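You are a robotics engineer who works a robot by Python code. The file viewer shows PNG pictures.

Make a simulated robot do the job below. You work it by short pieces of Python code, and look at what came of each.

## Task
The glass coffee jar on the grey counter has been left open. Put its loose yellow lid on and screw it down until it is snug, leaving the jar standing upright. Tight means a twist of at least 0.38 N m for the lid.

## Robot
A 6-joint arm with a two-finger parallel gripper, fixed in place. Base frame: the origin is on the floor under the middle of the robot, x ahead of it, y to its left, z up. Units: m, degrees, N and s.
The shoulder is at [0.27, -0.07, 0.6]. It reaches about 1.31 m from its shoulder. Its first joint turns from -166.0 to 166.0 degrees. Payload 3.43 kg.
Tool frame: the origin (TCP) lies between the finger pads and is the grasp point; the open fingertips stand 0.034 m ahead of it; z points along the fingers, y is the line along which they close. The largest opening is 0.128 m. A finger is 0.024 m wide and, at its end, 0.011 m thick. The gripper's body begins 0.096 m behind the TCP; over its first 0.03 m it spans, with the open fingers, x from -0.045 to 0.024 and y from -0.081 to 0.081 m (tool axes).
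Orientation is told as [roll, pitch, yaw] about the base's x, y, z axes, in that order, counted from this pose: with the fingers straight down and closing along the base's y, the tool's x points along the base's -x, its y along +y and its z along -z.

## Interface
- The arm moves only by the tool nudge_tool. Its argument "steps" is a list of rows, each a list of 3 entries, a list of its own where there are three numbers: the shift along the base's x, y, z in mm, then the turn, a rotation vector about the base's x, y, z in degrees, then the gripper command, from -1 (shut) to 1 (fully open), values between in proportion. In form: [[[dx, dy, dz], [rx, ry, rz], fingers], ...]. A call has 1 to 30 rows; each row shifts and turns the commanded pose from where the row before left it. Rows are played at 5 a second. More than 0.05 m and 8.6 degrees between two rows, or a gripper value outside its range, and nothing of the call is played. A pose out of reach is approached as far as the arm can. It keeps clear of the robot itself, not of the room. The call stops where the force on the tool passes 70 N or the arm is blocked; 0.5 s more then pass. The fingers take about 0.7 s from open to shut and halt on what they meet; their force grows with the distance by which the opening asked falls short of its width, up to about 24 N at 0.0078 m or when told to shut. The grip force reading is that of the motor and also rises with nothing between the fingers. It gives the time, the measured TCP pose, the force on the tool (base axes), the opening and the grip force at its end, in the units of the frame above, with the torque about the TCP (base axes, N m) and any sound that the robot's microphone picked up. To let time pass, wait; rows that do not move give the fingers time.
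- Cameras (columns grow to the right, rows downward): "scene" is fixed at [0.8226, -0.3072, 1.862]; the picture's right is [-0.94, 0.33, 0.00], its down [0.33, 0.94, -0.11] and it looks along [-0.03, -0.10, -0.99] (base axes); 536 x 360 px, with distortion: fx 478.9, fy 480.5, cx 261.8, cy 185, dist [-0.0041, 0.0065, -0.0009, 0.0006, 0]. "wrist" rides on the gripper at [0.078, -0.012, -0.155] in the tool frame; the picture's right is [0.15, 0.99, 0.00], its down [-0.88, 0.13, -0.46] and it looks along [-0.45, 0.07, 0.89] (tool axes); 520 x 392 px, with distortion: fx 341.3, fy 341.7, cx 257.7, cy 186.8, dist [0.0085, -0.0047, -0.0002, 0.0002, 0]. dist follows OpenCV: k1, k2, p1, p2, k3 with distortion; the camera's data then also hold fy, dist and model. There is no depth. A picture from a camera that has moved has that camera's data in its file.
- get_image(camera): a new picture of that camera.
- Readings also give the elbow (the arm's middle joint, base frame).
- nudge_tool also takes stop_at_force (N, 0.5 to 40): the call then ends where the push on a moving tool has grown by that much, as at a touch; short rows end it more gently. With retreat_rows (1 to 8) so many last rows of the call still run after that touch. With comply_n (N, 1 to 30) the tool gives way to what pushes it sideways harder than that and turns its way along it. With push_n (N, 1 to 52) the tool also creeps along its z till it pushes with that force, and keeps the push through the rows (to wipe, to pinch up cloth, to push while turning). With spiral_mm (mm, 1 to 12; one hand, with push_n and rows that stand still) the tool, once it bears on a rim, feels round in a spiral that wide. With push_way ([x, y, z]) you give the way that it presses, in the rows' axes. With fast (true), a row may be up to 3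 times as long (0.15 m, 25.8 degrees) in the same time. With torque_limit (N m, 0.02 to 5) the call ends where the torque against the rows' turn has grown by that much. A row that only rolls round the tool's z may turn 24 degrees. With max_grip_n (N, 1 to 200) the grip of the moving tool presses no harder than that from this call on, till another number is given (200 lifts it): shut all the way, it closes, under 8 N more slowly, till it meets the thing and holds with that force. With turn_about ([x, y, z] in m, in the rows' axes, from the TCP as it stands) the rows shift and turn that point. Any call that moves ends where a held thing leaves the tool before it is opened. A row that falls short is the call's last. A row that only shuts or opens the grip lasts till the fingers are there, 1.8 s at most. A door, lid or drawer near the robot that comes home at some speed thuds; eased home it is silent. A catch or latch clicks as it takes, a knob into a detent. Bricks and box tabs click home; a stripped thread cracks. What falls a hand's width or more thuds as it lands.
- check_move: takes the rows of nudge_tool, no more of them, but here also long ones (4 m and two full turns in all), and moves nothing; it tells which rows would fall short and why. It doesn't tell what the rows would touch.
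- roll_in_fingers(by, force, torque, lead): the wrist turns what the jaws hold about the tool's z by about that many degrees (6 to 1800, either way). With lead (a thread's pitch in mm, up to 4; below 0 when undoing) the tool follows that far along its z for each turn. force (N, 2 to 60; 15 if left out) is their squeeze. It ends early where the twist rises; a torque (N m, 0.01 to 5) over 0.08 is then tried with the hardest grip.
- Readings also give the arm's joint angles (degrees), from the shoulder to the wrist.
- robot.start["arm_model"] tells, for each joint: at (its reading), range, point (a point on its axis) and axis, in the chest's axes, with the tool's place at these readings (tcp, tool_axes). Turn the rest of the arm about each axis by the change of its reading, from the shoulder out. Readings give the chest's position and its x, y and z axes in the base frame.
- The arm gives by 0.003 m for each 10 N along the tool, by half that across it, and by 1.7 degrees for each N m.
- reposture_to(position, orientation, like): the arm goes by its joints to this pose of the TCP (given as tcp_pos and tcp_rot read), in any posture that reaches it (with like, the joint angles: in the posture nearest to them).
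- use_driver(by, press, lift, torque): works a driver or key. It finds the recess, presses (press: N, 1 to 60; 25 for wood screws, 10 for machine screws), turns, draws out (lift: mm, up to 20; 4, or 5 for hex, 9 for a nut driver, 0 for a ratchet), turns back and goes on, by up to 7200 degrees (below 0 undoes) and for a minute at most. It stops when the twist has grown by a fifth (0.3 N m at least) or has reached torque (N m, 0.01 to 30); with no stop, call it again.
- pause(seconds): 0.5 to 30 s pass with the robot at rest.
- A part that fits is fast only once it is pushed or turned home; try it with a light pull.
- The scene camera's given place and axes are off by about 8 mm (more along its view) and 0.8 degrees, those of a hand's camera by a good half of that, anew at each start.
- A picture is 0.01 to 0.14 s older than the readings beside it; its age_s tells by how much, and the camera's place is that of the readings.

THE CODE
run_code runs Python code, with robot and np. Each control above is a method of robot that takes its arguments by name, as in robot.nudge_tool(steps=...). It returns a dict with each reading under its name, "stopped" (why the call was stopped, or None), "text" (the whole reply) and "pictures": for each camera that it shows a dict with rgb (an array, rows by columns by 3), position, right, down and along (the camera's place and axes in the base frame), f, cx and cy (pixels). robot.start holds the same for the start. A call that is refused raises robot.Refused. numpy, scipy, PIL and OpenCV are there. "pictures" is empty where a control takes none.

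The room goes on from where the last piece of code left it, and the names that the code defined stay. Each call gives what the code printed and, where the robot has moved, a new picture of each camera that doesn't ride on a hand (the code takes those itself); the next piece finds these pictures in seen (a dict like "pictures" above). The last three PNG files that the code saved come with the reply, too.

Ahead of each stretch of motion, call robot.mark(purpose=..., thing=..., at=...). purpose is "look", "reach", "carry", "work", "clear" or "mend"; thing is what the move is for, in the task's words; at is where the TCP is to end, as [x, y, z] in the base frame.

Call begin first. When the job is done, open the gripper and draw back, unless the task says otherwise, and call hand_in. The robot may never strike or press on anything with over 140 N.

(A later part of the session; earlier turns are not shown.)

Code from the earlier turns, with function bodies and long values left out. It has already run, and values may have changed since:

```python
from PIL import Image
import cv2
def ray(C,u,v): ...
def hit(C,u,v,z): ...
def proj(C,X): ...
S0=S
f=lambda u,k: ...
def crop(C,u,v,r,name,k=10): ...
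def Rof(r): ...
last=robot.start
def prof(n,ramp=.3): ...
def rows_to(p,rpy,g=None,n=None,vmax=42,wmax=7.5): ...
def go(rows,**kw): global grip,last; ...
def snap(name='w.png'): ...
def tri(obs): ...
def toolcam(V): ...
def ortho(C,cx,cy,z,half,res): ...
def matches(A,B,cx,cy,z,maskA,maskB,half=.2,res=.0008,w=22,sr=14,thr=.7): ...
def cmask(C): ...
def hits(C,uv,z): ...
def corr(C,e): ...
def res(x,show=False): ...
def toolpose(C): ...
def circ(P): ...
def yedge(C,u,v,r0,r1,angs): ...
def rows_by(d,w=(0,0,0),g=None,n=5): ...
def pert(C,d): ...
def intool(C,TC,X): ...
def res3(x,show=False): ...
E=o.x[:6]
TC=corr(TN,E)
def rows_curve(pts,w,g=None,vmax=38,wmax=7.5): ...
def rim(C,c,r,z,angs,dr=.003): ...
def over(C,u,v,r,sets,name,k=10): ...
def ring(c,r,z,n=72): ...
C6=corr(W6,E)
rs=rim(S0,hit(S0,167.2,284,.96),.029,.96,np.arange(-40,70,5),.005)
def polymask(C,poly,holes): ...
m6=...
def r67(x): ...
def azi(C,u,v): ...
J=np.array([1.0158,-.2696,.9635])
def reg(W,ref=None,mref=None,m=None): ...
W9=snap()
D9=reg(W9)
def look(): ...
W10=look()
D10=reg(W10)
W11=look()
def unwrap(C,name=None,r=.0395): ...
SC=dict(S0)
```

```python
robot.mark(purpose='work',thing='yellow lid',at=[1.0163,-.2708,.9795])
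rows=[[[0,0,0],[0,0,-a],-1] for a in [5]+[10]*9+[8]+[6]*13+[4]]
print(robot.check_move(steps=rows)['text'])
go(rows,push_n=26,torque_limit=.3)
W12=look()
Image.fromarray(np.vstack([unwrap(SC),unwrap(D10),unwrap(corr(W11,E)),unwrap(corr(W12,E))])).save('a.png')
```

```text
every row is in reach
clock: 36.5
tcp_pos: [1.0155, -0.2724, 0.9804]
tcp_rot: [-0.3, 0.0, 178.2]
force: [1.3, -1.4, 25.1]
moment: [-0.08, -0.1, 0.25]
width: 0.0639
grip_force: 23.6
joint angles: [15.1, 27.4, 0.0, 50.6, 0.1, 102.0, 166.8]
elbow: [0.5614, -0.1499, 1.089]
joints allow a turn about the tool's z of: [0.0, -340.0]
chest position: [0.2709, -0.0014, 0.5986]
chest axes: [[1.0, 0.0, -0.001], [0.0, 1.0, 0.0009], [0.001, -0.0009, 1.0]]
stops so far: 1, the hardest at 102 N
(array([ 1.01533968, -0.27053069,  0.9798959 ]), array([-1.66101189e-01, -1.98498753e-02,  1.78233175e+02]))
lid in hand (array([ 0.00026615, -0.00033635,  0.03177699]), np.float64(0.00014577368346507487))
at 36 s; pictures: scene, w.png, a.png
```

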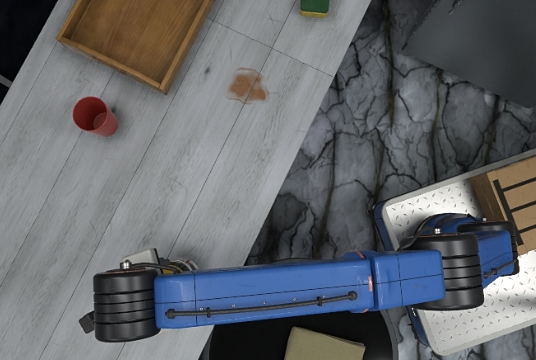

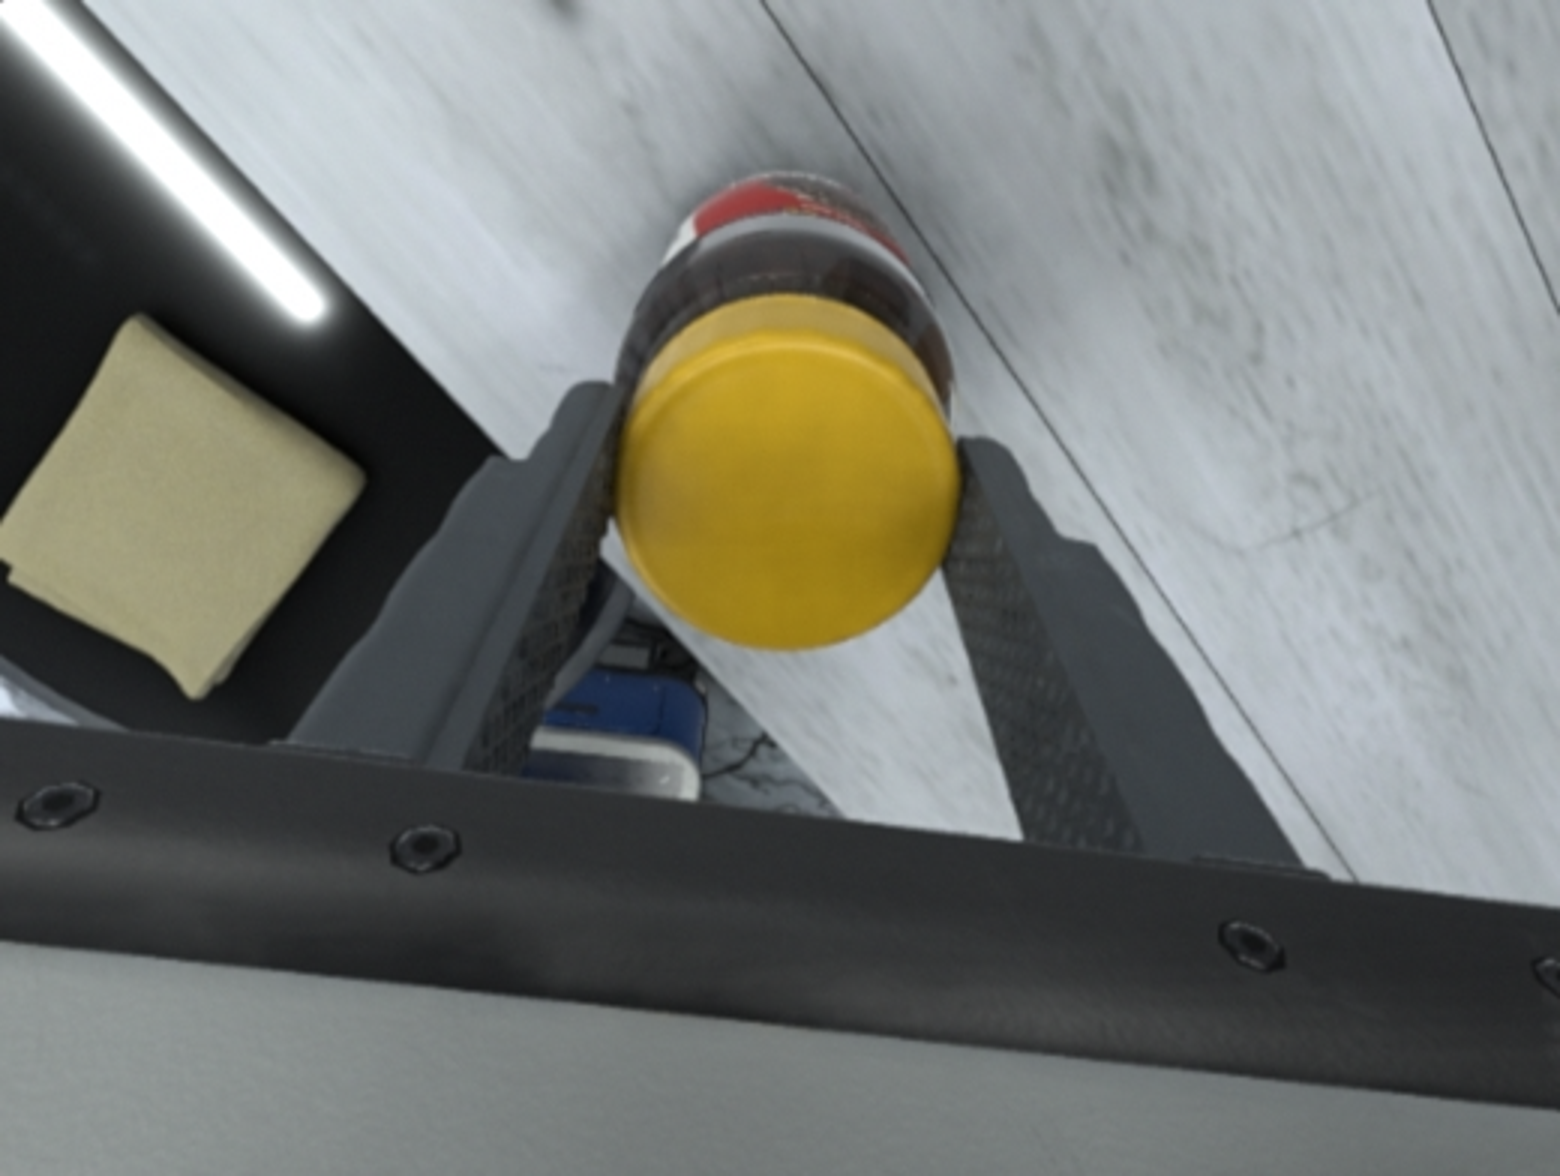

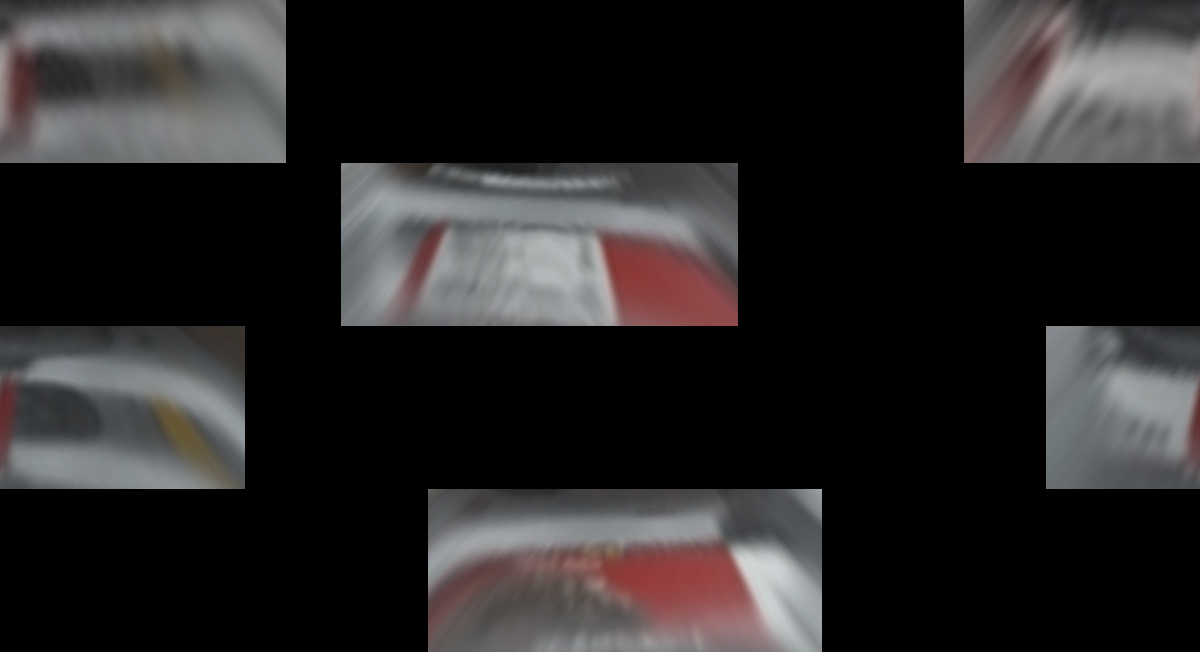

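```python
m12=polymask(W12,[(90,0),(1560,0),(1560,900),(1320,870),(980,420),(520,430)],[[(610,160),(960,160),(980,450),(600,450)]])
m11=polymask(W11,[(0,0),(1040,0),(1450,880),(1320,870),(980,420),(560,370),(270,730),(0,700)],[[(610,160),(960,160),(980,450),(600,450)]])
D12=reg(W12,m=m12);D11=reg(W11,ref=C6,mref=m6,m=m11)
for D in(D10,D11,D12):print(intool(D,TC,J))
def strip(Cs,r=.037):
    im=np.vstack([np.roll(unwrap(C,r=r),600,axis=1) for C in Cs]).copy()
    for a in range(0,360,30):
        cv2.line(im,(int(a/.3),0),(int(a/.3),len(im)),(0,160,0),1);cv2.putText(im,str(a),(int(a/.3)+2,12),0,.45,(0,255,0))
    Image.fromarray(im).save('a.png')
strip([SC,C6,D10,D11,D12])
```

```text
42 [-0.0011  0.0014 -0.0011  0.0014 -0.0013  0.0121] 0.055571647734865344
Traceback (most recent call last):
  File "code22", line 4, in <module>
    D12=reg(W12,m=m12);D11=reg(W11,ref=C6,mref=m6,m=m11)
                           ~~~^^^^^^^^^^^^^^^^^^^^^^^^^^
  File "code17", line 9, in reg
    o=least_squares(r,np.zeros(6),loss='soft_l1',x_scale=.001);print(len(M),np.round(o.x,4),np.median(abs(o.fun))*.3)
  File "code17", line 8, in <lambda>
    r=lambda x:np.r_[(proj(pert(C,x),hits(D7 if ref is None else ref,M[:,:2],.8012))-M[:,2:]).ravel()/.3,x[:3]/.002,x[3:]/.005]
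                                                                     ~^^^^^^
IndexError: too many indices for array: array is 1-dimensional, but 2 were indexed
at 36 s; pictures: none, as the robot has not moved
```

```python
D11=corr(W11,E)
for D in(D10,D11,D12):print(intool(D,TC,J))
def strip(Cs,r=.037):
    im=np.vstack([np.roll(unwrap(C,r=r),600,axis=1) for C in Cs]).copy()
    for a in range(0,360,30):
        cv2.line(im,(int(a/.3),0),(int(a/.3),len(im)),(0,160,0),1);cv2.putText(im,str(a),(int(a/.3)+2,12),0,.45,(0,255,0))
    Image.fromarray(im).save('a.png')
strip([SC,C6,D10,D11,D12])
```

```text
[-0.0003272   0.0005455   0.01925118]
[0.00044726 0.00177452 0.01790125]
[ 0.0012197  -0.0002338   0.01521372]
at 36 s; pictures: a.png
```

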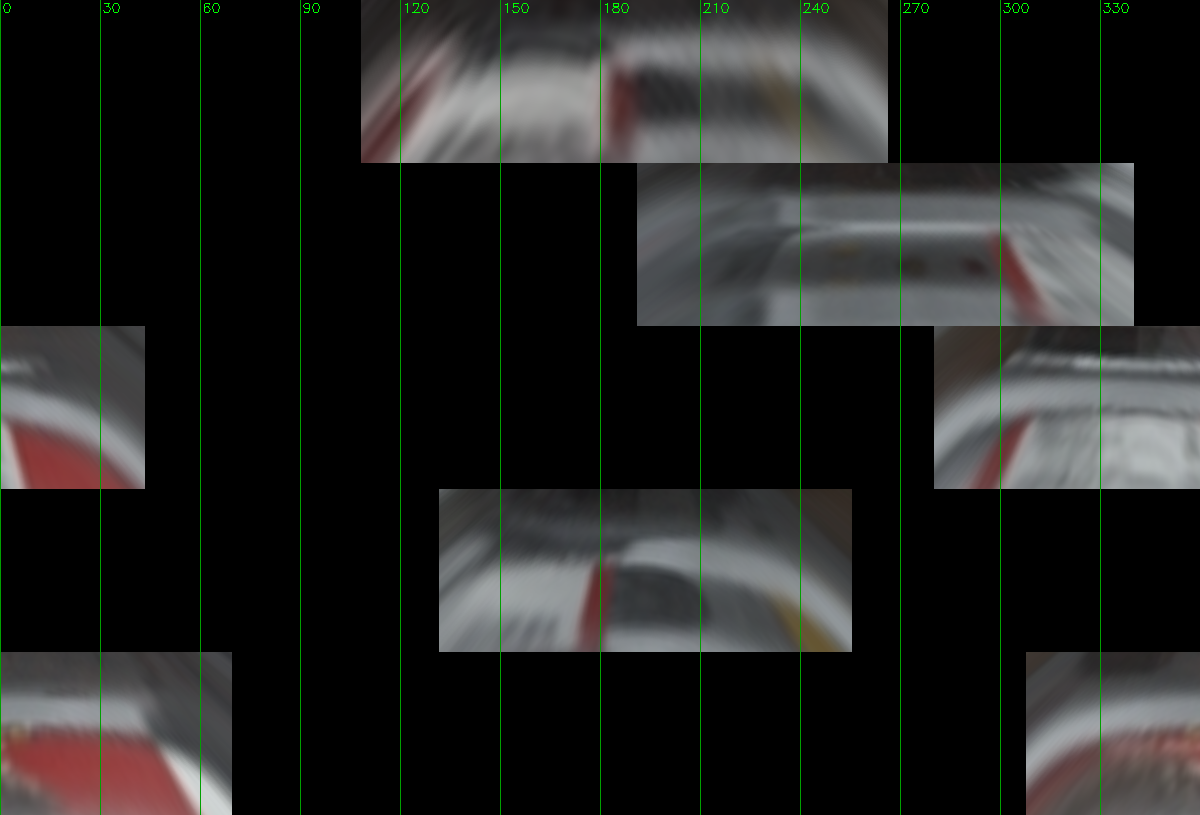

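```python
robot.mark(purpose='mend',thing='glass coffee jar',at=[1.0155,-.271,.980])
go([[[0,0,0],[0,0,.3],-1]]*3,push_n=2)
if last['force'][2]<6 and not last['stopped']:
    go([[[0,0,0],[0,0,a],-1] for a in [3,8,13,15,15,15,12,7,2]],torque_limit=.18)
W13=look();D13=corr(W13,E)
strip([SC,D10,D11,D12,D13])
```

```text
clock: 37.2
tcp_pos: [1.0165, -0.2709, 0.9787]
tcp_rot: [-0.2, -0.3, 177.9]
force: [-2.3, -0.1, 3.7]
moment: [0.0, 0.02, -0.03]
width: 0.0639
grip_force: 24.1
joint angles: [15.1, 27.6, 0.0, 50.2, 0.1, 102.4, 167.0]
elbow: [0.5613, -0.1488, 1.0845]
joints allow a turn about the tool's z of: [0.0, -330.0]
chest position: [0.2713, -0.0017, 0.5983]
chest axes: [[1.0, 0.0, -0.0019], [0.0, 1.0, 0.0013], [0.0019, -0.0013, 1.0]]
stops so far: 1, the hardest at 102 N
clock: 39.5
tcp_pos: [1.0164, -0.2711, 0.9787]
tcp_rot: [0.0, -0.4, -91.7]
force: [1.5, -2.3, 2.5]
moment: [0.02, -0.36, -0.08]
width: 0.0639
grip_force: 23.8
joint angles: [14.9, 27.3, 0.0, 50.7, -0.4, 101.8, 76.6]
elbow: [0.5619, -0.1494, 1.0897]
joints allow a turn about the tool's z of: [90.0, -240.0]
chest position: [0.2714, -0.0017, 0.5983]
chest axes: [[1.0, 0.0, -0.002], [0.0, 1.0, 0.0013], [0.002, -0.0013, 1.0]]
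stops so far: 1, the hardest at 102 N
(array([ 1.01579114, -0.27226119,  0.9808459 ]), array([ 1.86846011e-02, -3.18031919e-01, -9.16380218e+01]))
lid in hand (array([ 3.50769278e-05, -8.23874241e-05,  3.17119813e-02]), np.float64(0.00014539023356604892))
at 39 s; pictures: scene, w.png, a.png
```

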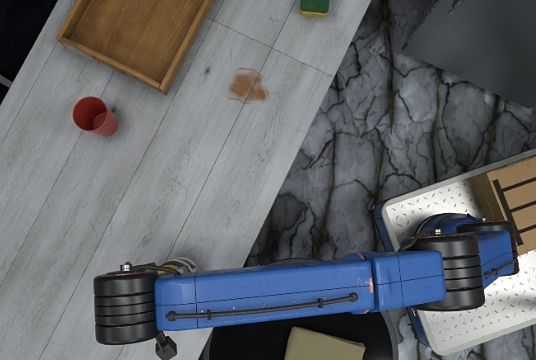

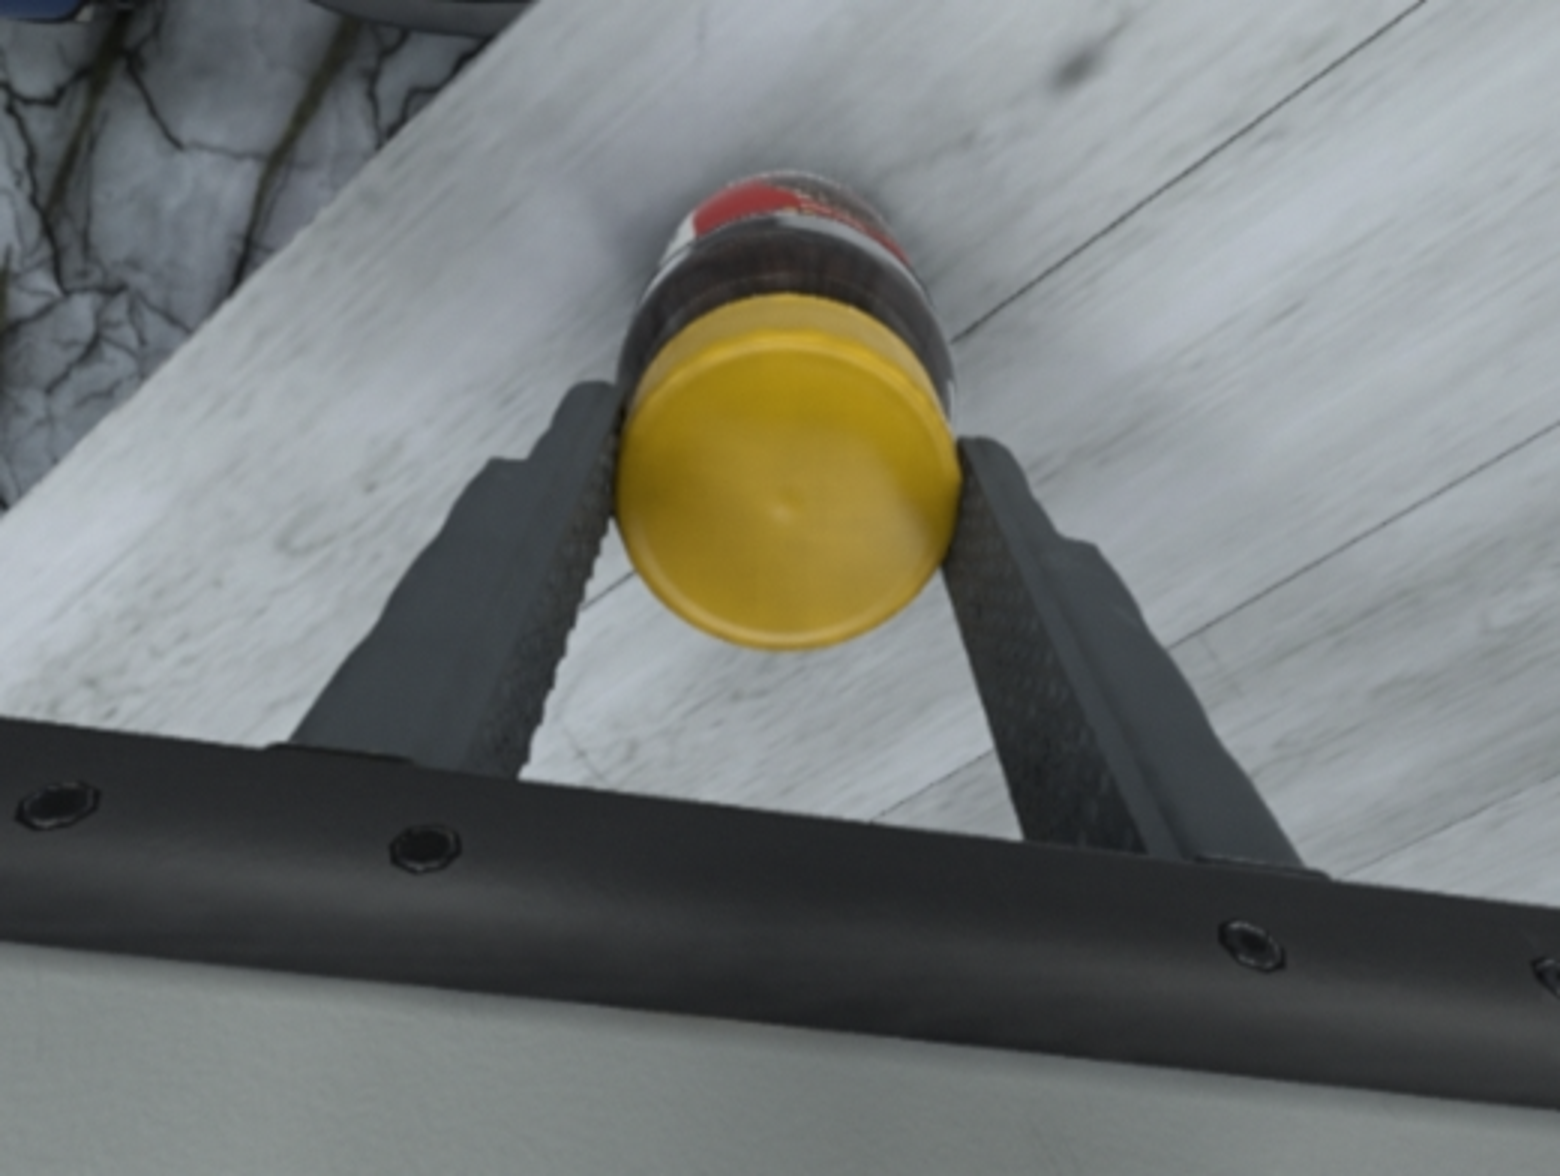

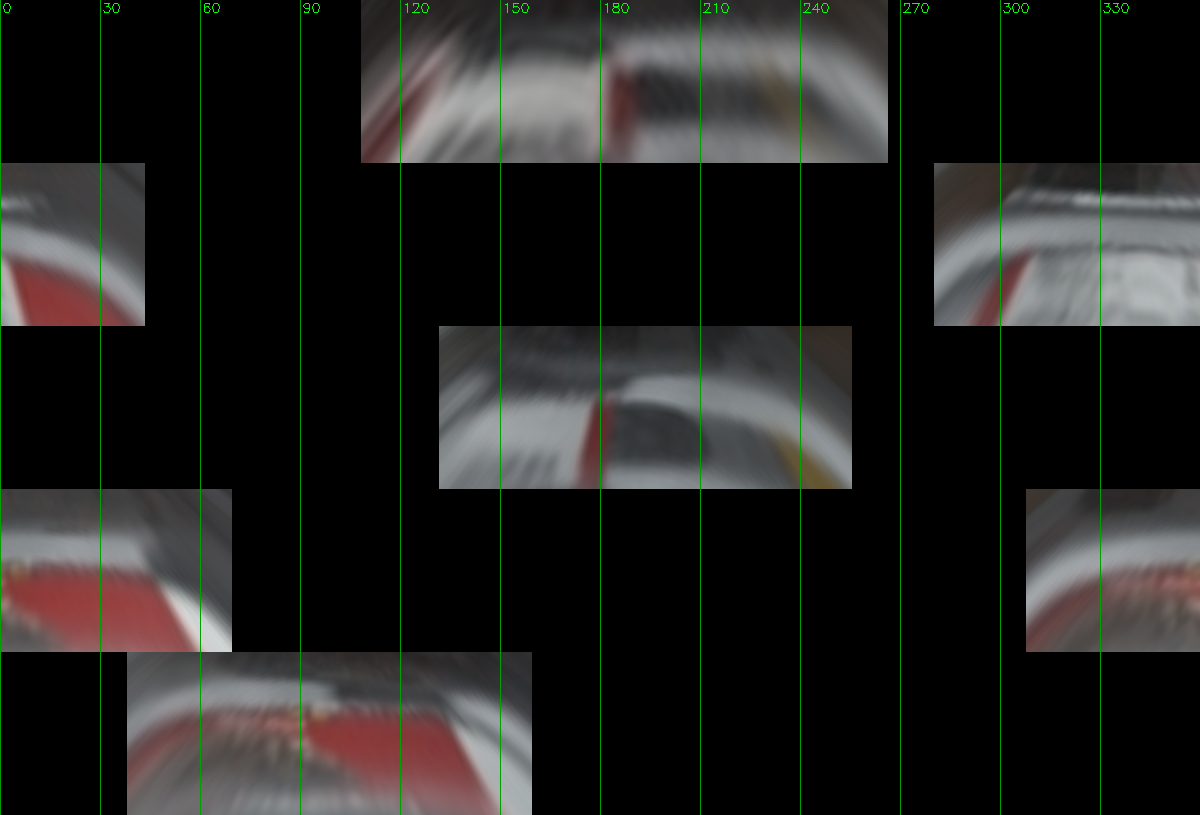

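```python
robot.mark(purpose='work',thing='yellow lid',at=[1.016,-.271,.979])
go([[[0,0,0],[0,0,0],-1]]*3+[[[0,0,0],[0,0,-2],-1]]*9,push_n=40,torque_limit=.58)
W14=look()
def side(Ws):
    Image.fromarray(np.vstack([cv2.resize(W['rgb'][48:108,200:325],None,fx=8,fy=8,interpolation=cv2.INTER_CUBIC) for W in Ws])).save('a.png')
side([W13,W14])
```

```text
clock: 44.0
tcp_pos: [1.0146, -0.271, 0.9718]
tcp_rot: [-0.2, -0.5, -109.1]
force: [-3.4, -0.3, 37.1]
moment: [-0.05, 0.01, 0.35]
width: 0.0639
grip_force: 23.3
joint angles: [15.0, 27.0, 0.0, 52.3, -0.4, 100.9, 94.1]
elbow: [0.5614, -0.1471, 1.0872]
joints allow a turn about the tool's z of: [70.0, -260.0]
chest position: [0.2707, -0.0, 0.5987]
chest axes: [[1.0, 0.0, -0.0005], [0.0, 1.0, 0.0007], [0.0005, -0.0007, 1.0]]
stops so far: 1, the hardest at 102 N
(array([ 1.01363396, -0.27255503,  0.97214484]), array([  -0.20702957,   -0.35106518, -109.0735128 ]))
lid in hand (array([-0.00399713,  0.00052603,  0.03320903]), np.float64(0.00013551170300181442))
at 44 s; pictures: scene, w.png, a.png
```

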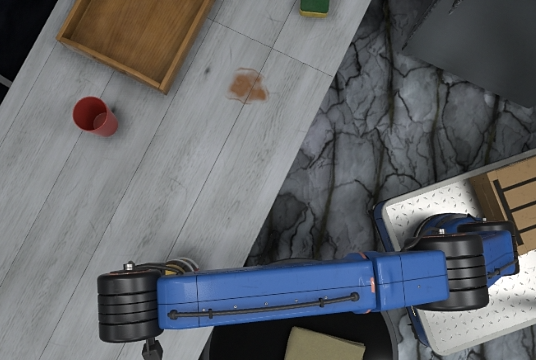

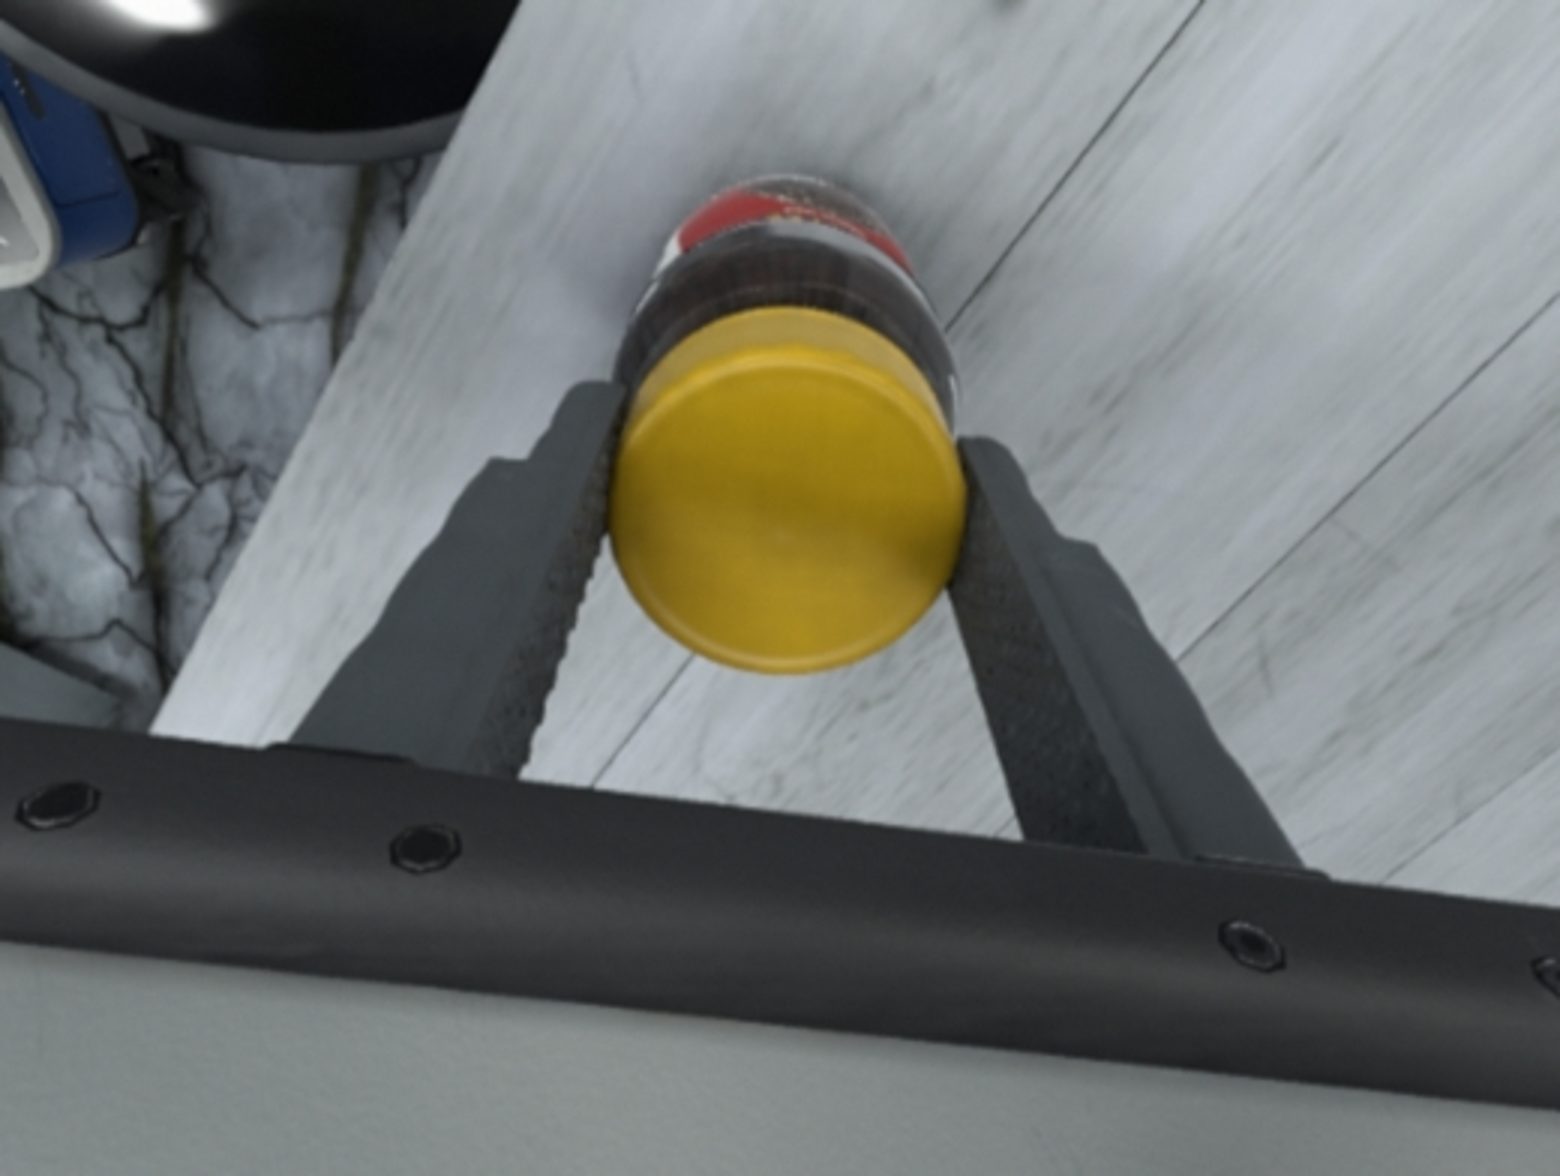

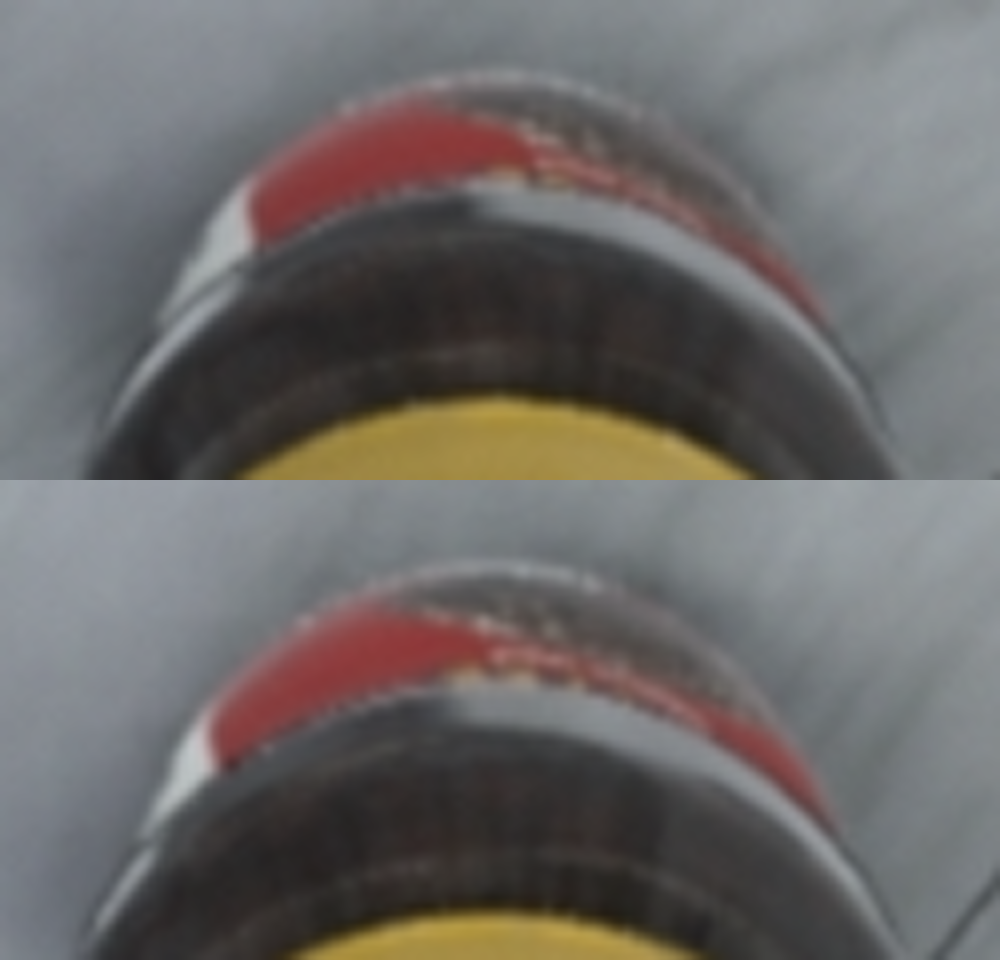

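```python
robot.mark(purpose='reach',thing='yellow lid',at=[1.016,-.271,1.005])
go([[[0,0,0],[0,0,.2],-1]]*3,push_n=2)
if last['force'][2]<8:
    go([[[0,0,0],[0,0,0],.17]]+rows_by([0,0,34],[0,0,12],n=5)[:0]+[[r[0],r[1],.17] for r in rows_by([0,0,34],[0,0,12],n=5)])
W15=snap();print(toolpose(W15))
e=yedge(W15,260,142,42,60,np.arange(-5,190,5))
for z in(.036,.038,.04,.042):print(z,circ(hits(TC,e,z)))
```

```text
clock: 44.8
tcp_pos: [1.0146, -0.2713, 0.9733]
tcp_rot: [-0.6, -0.3, -109.5]
force: [-2.0, 1.2, 4.0]
moment: [-0.01, 0.05, 0.03]
width: 0.0637
grip_force: 22.9
joint angles: [15.0, 27.4, 0.0, 51.4, -0.3, 101.8, 94.4]
elbow: [0.5646, -0.1452, 1.085]
joints allow a turn about the tool's z of: [70.0, -260.0]
chest position: [0.271, -0.0007, 0.5976]
chest axes: [[1.0, 0.0, -0.0018], [0.0, 1.0, 0.0012], [0.0018, -0.0012, 1.0]]
stops so far: 1, the hardest at 102 N
clock: 46.6
tcp_pos: [1.0167, -0.271, 1.0041]
tcp_rot: [-0.5, -0.1, -97.1]
force: [0.4, 0.1, 0.6]
moment: [0.0, 0.01, -0.01]
width: 0.0748
grip_force: 0.0
joint angles: [15.0, 29.1, 0.0, 44.6, -0.2, 106.7, 82.1]
elbow: [0.5772, -0.1504, 1.0787]
joints allow a turn about the tool's z of: [90.0, -250.0]
chest position: [0.2711, -0.0008, 0.5975]
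chest axes: [[1.0, 0.0, -0.0021], [0.0, 1.0, 0.0013], [0.0021, -0.0013, 1.0]]
stops so far: 1, the hardest at 102 N
(array([ 1.01647344, -0.27025966,  1.00519101]), array([-4.35079016e-01,  1.70813847e-02, -9.71257693e+01]))
0.036 (array([ 0.00185009, -0.00252293,  0.03108615]), np.float64(0.00010812794737999046))
0.038 (array([ 0.00108898, -0.002409  ,  0.03140372]), np.float64(0.00010925069449716446))
0.04 (array([ 0.00032786, -0.00229506,  0.03172129]), np.float64(0.00011037386401090794))
0.042 (array([-0.00043326, -0.00218113,  0.03203886]), np.float64(0.0001114974518883188))
at 47 s; pictures: scene, w.png
```

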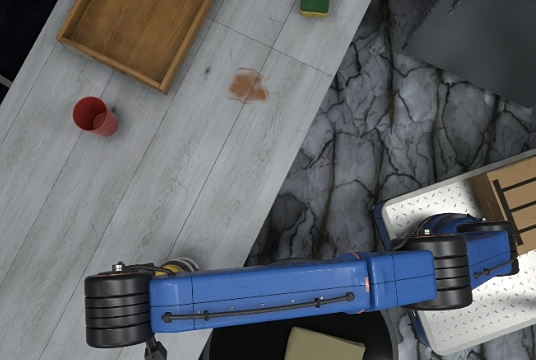

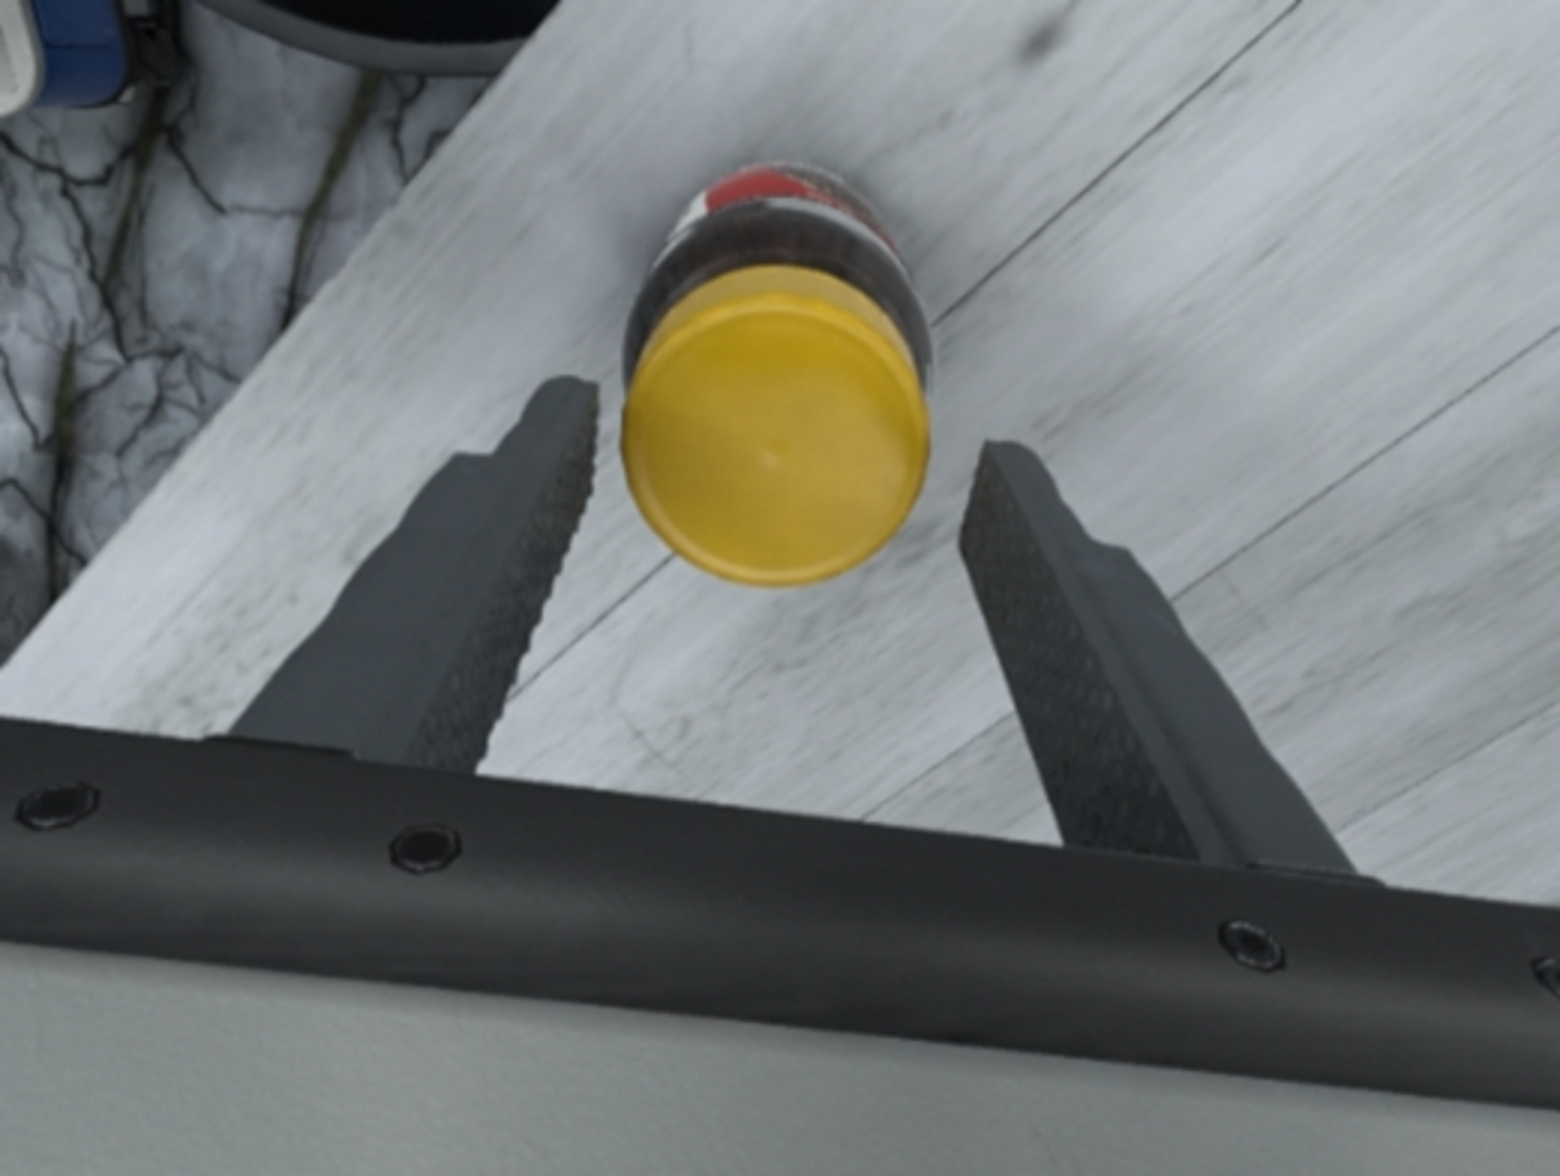

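```python
robot.mark(purpose='reach',thing='yellow lid',at=[1.0145,-.270,1.000])
G=-.28
go([[[-.8,.2,0],[0,0,0],G],[[-.7,.2,0],[0,0,0],G],[[-.5,.1,-.3],[0,0,0],G],[[0,0,-.5],[0,0,0],G]]+[[[0,0,-.6],[0,0,0],G]]*11,stop_at_force=2.5)
W16=snap();print(toolpose(W16))
e=yedge(W16,261,147,44,62,np.arange(45,145,4))
for z in(.034,.0355,.037):print(z,circ(hits(TC,e,z)))
```

```text
clock: 49.9
tcp_pos: [1.0142, -0.2714, 1.0008]
tcp_rot: [-0.6, 0.0, -97.2]
force: [-0.2, -0.5, 1.0]
moment: [-0.02, 0.0, -0.02]
width: 0.0457
grip_force: 0.1
joint angles: [15.0, 28.4, 0.0, 46.1, -0.2, 105.9, 82.1]
elbow: [0.5712, -0.1504, 1.0803]
joints allow a turn about the tool's z of: [90.0, -250.0]
chest position: [0.2711, -0.0008, 0.5976]
chest axes: [[1.0, 0.0, -0.002], [0.0, 1.0, 0.0013], [0.002, -0.0013, 1.0]]
stops so far: 1, the hardest at 102 N
stopped in row 12: the force on the tool changed by as much as was asked; the commanded pose now lies on the row's line, as far along as the tool got
(array([ 1.01313019, -0.27209025,  1.00095618]), array([-4.97117157e-01,  3.42698624e-02, -9.71829918e+01]))
0.034 (array([0.00057189, 0.00016707, 0.03106424]), np.float64(0.00015224038412729165))
0.0355 (array([-1.28999037e-05,  2.74431589e-04,  3.13063250e-02]), np.float64(0.0001534905434879206))
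0.037 (array([-0.00059768,  0.00038179,  0.03154842]), np.float64(0.0001547414309057729))
at 50 s; pictures: scene, w.png
```

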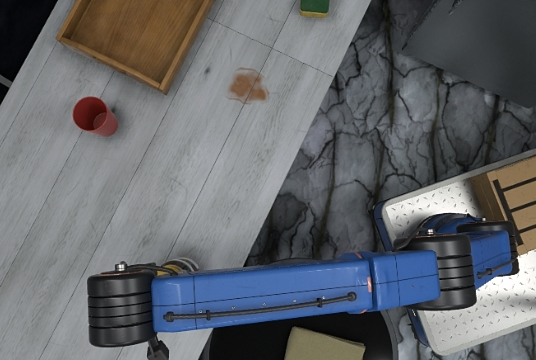

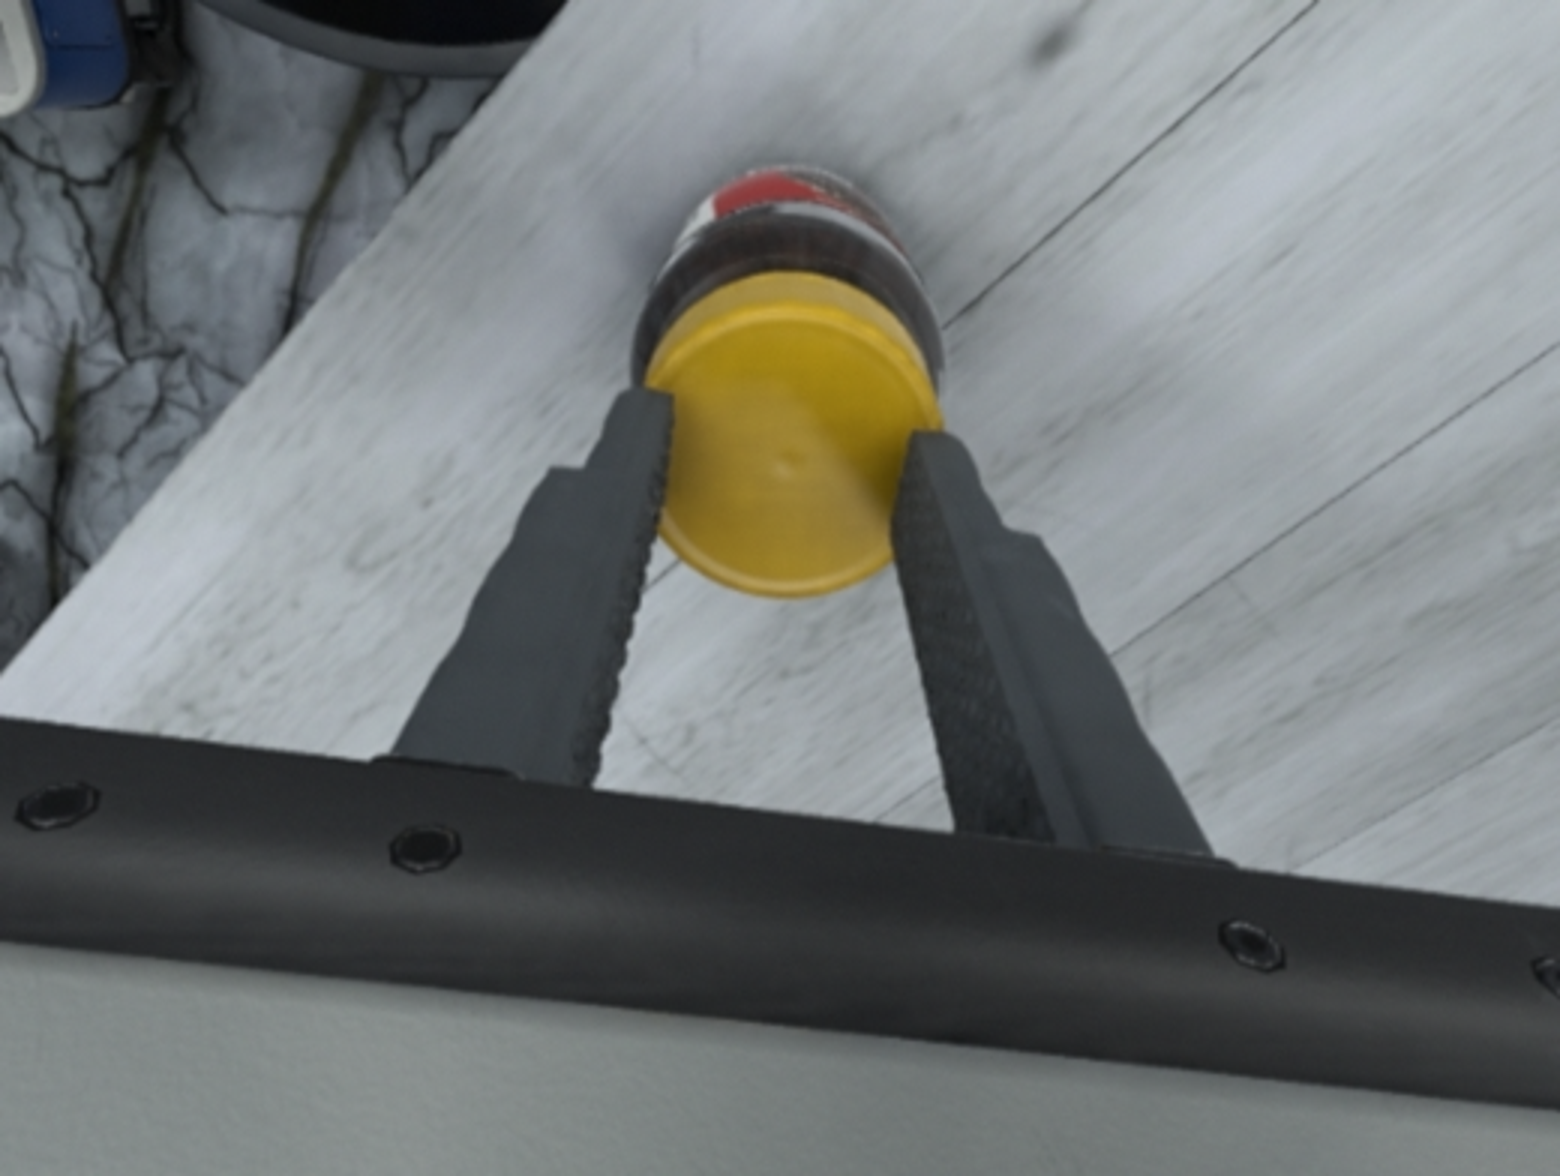

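```python
robot.mark(purpose='work',thing='yellow lid',at=[1.014,-.2715,1.000])
still=[[0,0,0],[0,0,0],G]
go([still],push_n=18)
if not last['stopped']: go([still],push_n=38)
if not last['stopped'] and abs(last['width']-.046)<.004:
    go([still]*2+[[[0,0,0],[0,0,-1.6],G]]*9,push_n=52,torque_limit=.6)
W17=snap();print(toolpose(W17));side([W16,W17])
```

```text
clock: 50.4
tcp_pos: [1.0135, -0.2706, 0.9992]
tcp_rot: [-0.1, -0.1, -97.2]
force: [0.9, -2.4, 11.1]
moment: [-0.18, -0.13, 0.01]
width: 0.0463
grip_force: 1.3
joint angles: [15.1, 28.1, 0.0, 46.8, -0.1, 105.1, 82.1]
elbow: [0.5691, -0.1498, 1.0802]
joints allow a turn about the tool's z of: [90.0, -250.0]
chest position: [0.2709, -0.0007, 0.5977]
chest axes: [[1.0, 0.0001, -0.0016], [-0.0001, 1.0, 0.0012], [0.0016, -0.0012, 1.0]]
stops so far: 1, the hardest at 102 N
clock: 51.0
tcp_pos: [1.013, -0.2705, 0.9991]
tcp_rot: [0.1, -0.1, -97.3]
force: [4.0, -2.9, 25.1]
moment: [-0.06, -0.17, 0.02]
width: 0.0463
grip_force: 1.6
joint angles: [15.1, 27.8, 0.0, 47.3, -0.2, 104.6, 82.1]
elbow: [0.5671, -0.1477, 1.0873]
joints allow a turn about the tool's z of: [90.0, -250.0]
chest position: [0.2707, -0.0006, 0.5978]
chest axes: [[1.0, 0.0, -0.0012], [0.0, 1.0, 0.001], [0.0012, -0.001, 1.0]]
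stops so far: 1, the hardest at 102 N
clock: 54.7
tcp_pos: [1.0083, -0.2704, 1.0006]
tcp_rot: [-0.1, -0.6, -110.9]
force: [-4.0, -3.6, 51.0]
moment: [0.0, 0.14, 0.39]
width: 0.0463
grip_force: 1.4
joint angles: [15.0, 27.7, 0.0, 47.7, -0.5, 104.7, 95.8]
elbow: [0.5665, -0.1485, 1.0853]
joints allow a turn about the tool's z of: [70.0, -260.0]
chest position: [0.2706, 0.0008, 0.5982]
chest axes: [[1.0, 0.0, 0.0002], [0.0, 1.0, 0.0006], [-0.0002, -0.0006, 1.0]]
stops so far: 1, the hardest at 102 N
(array([ 1.00879198, -0.27034593,  1.00095251]), array([  -0.12927502,   -0.49311938, -110.97851541]))
at 55 s; pictures: scene, w.png, a.png
```

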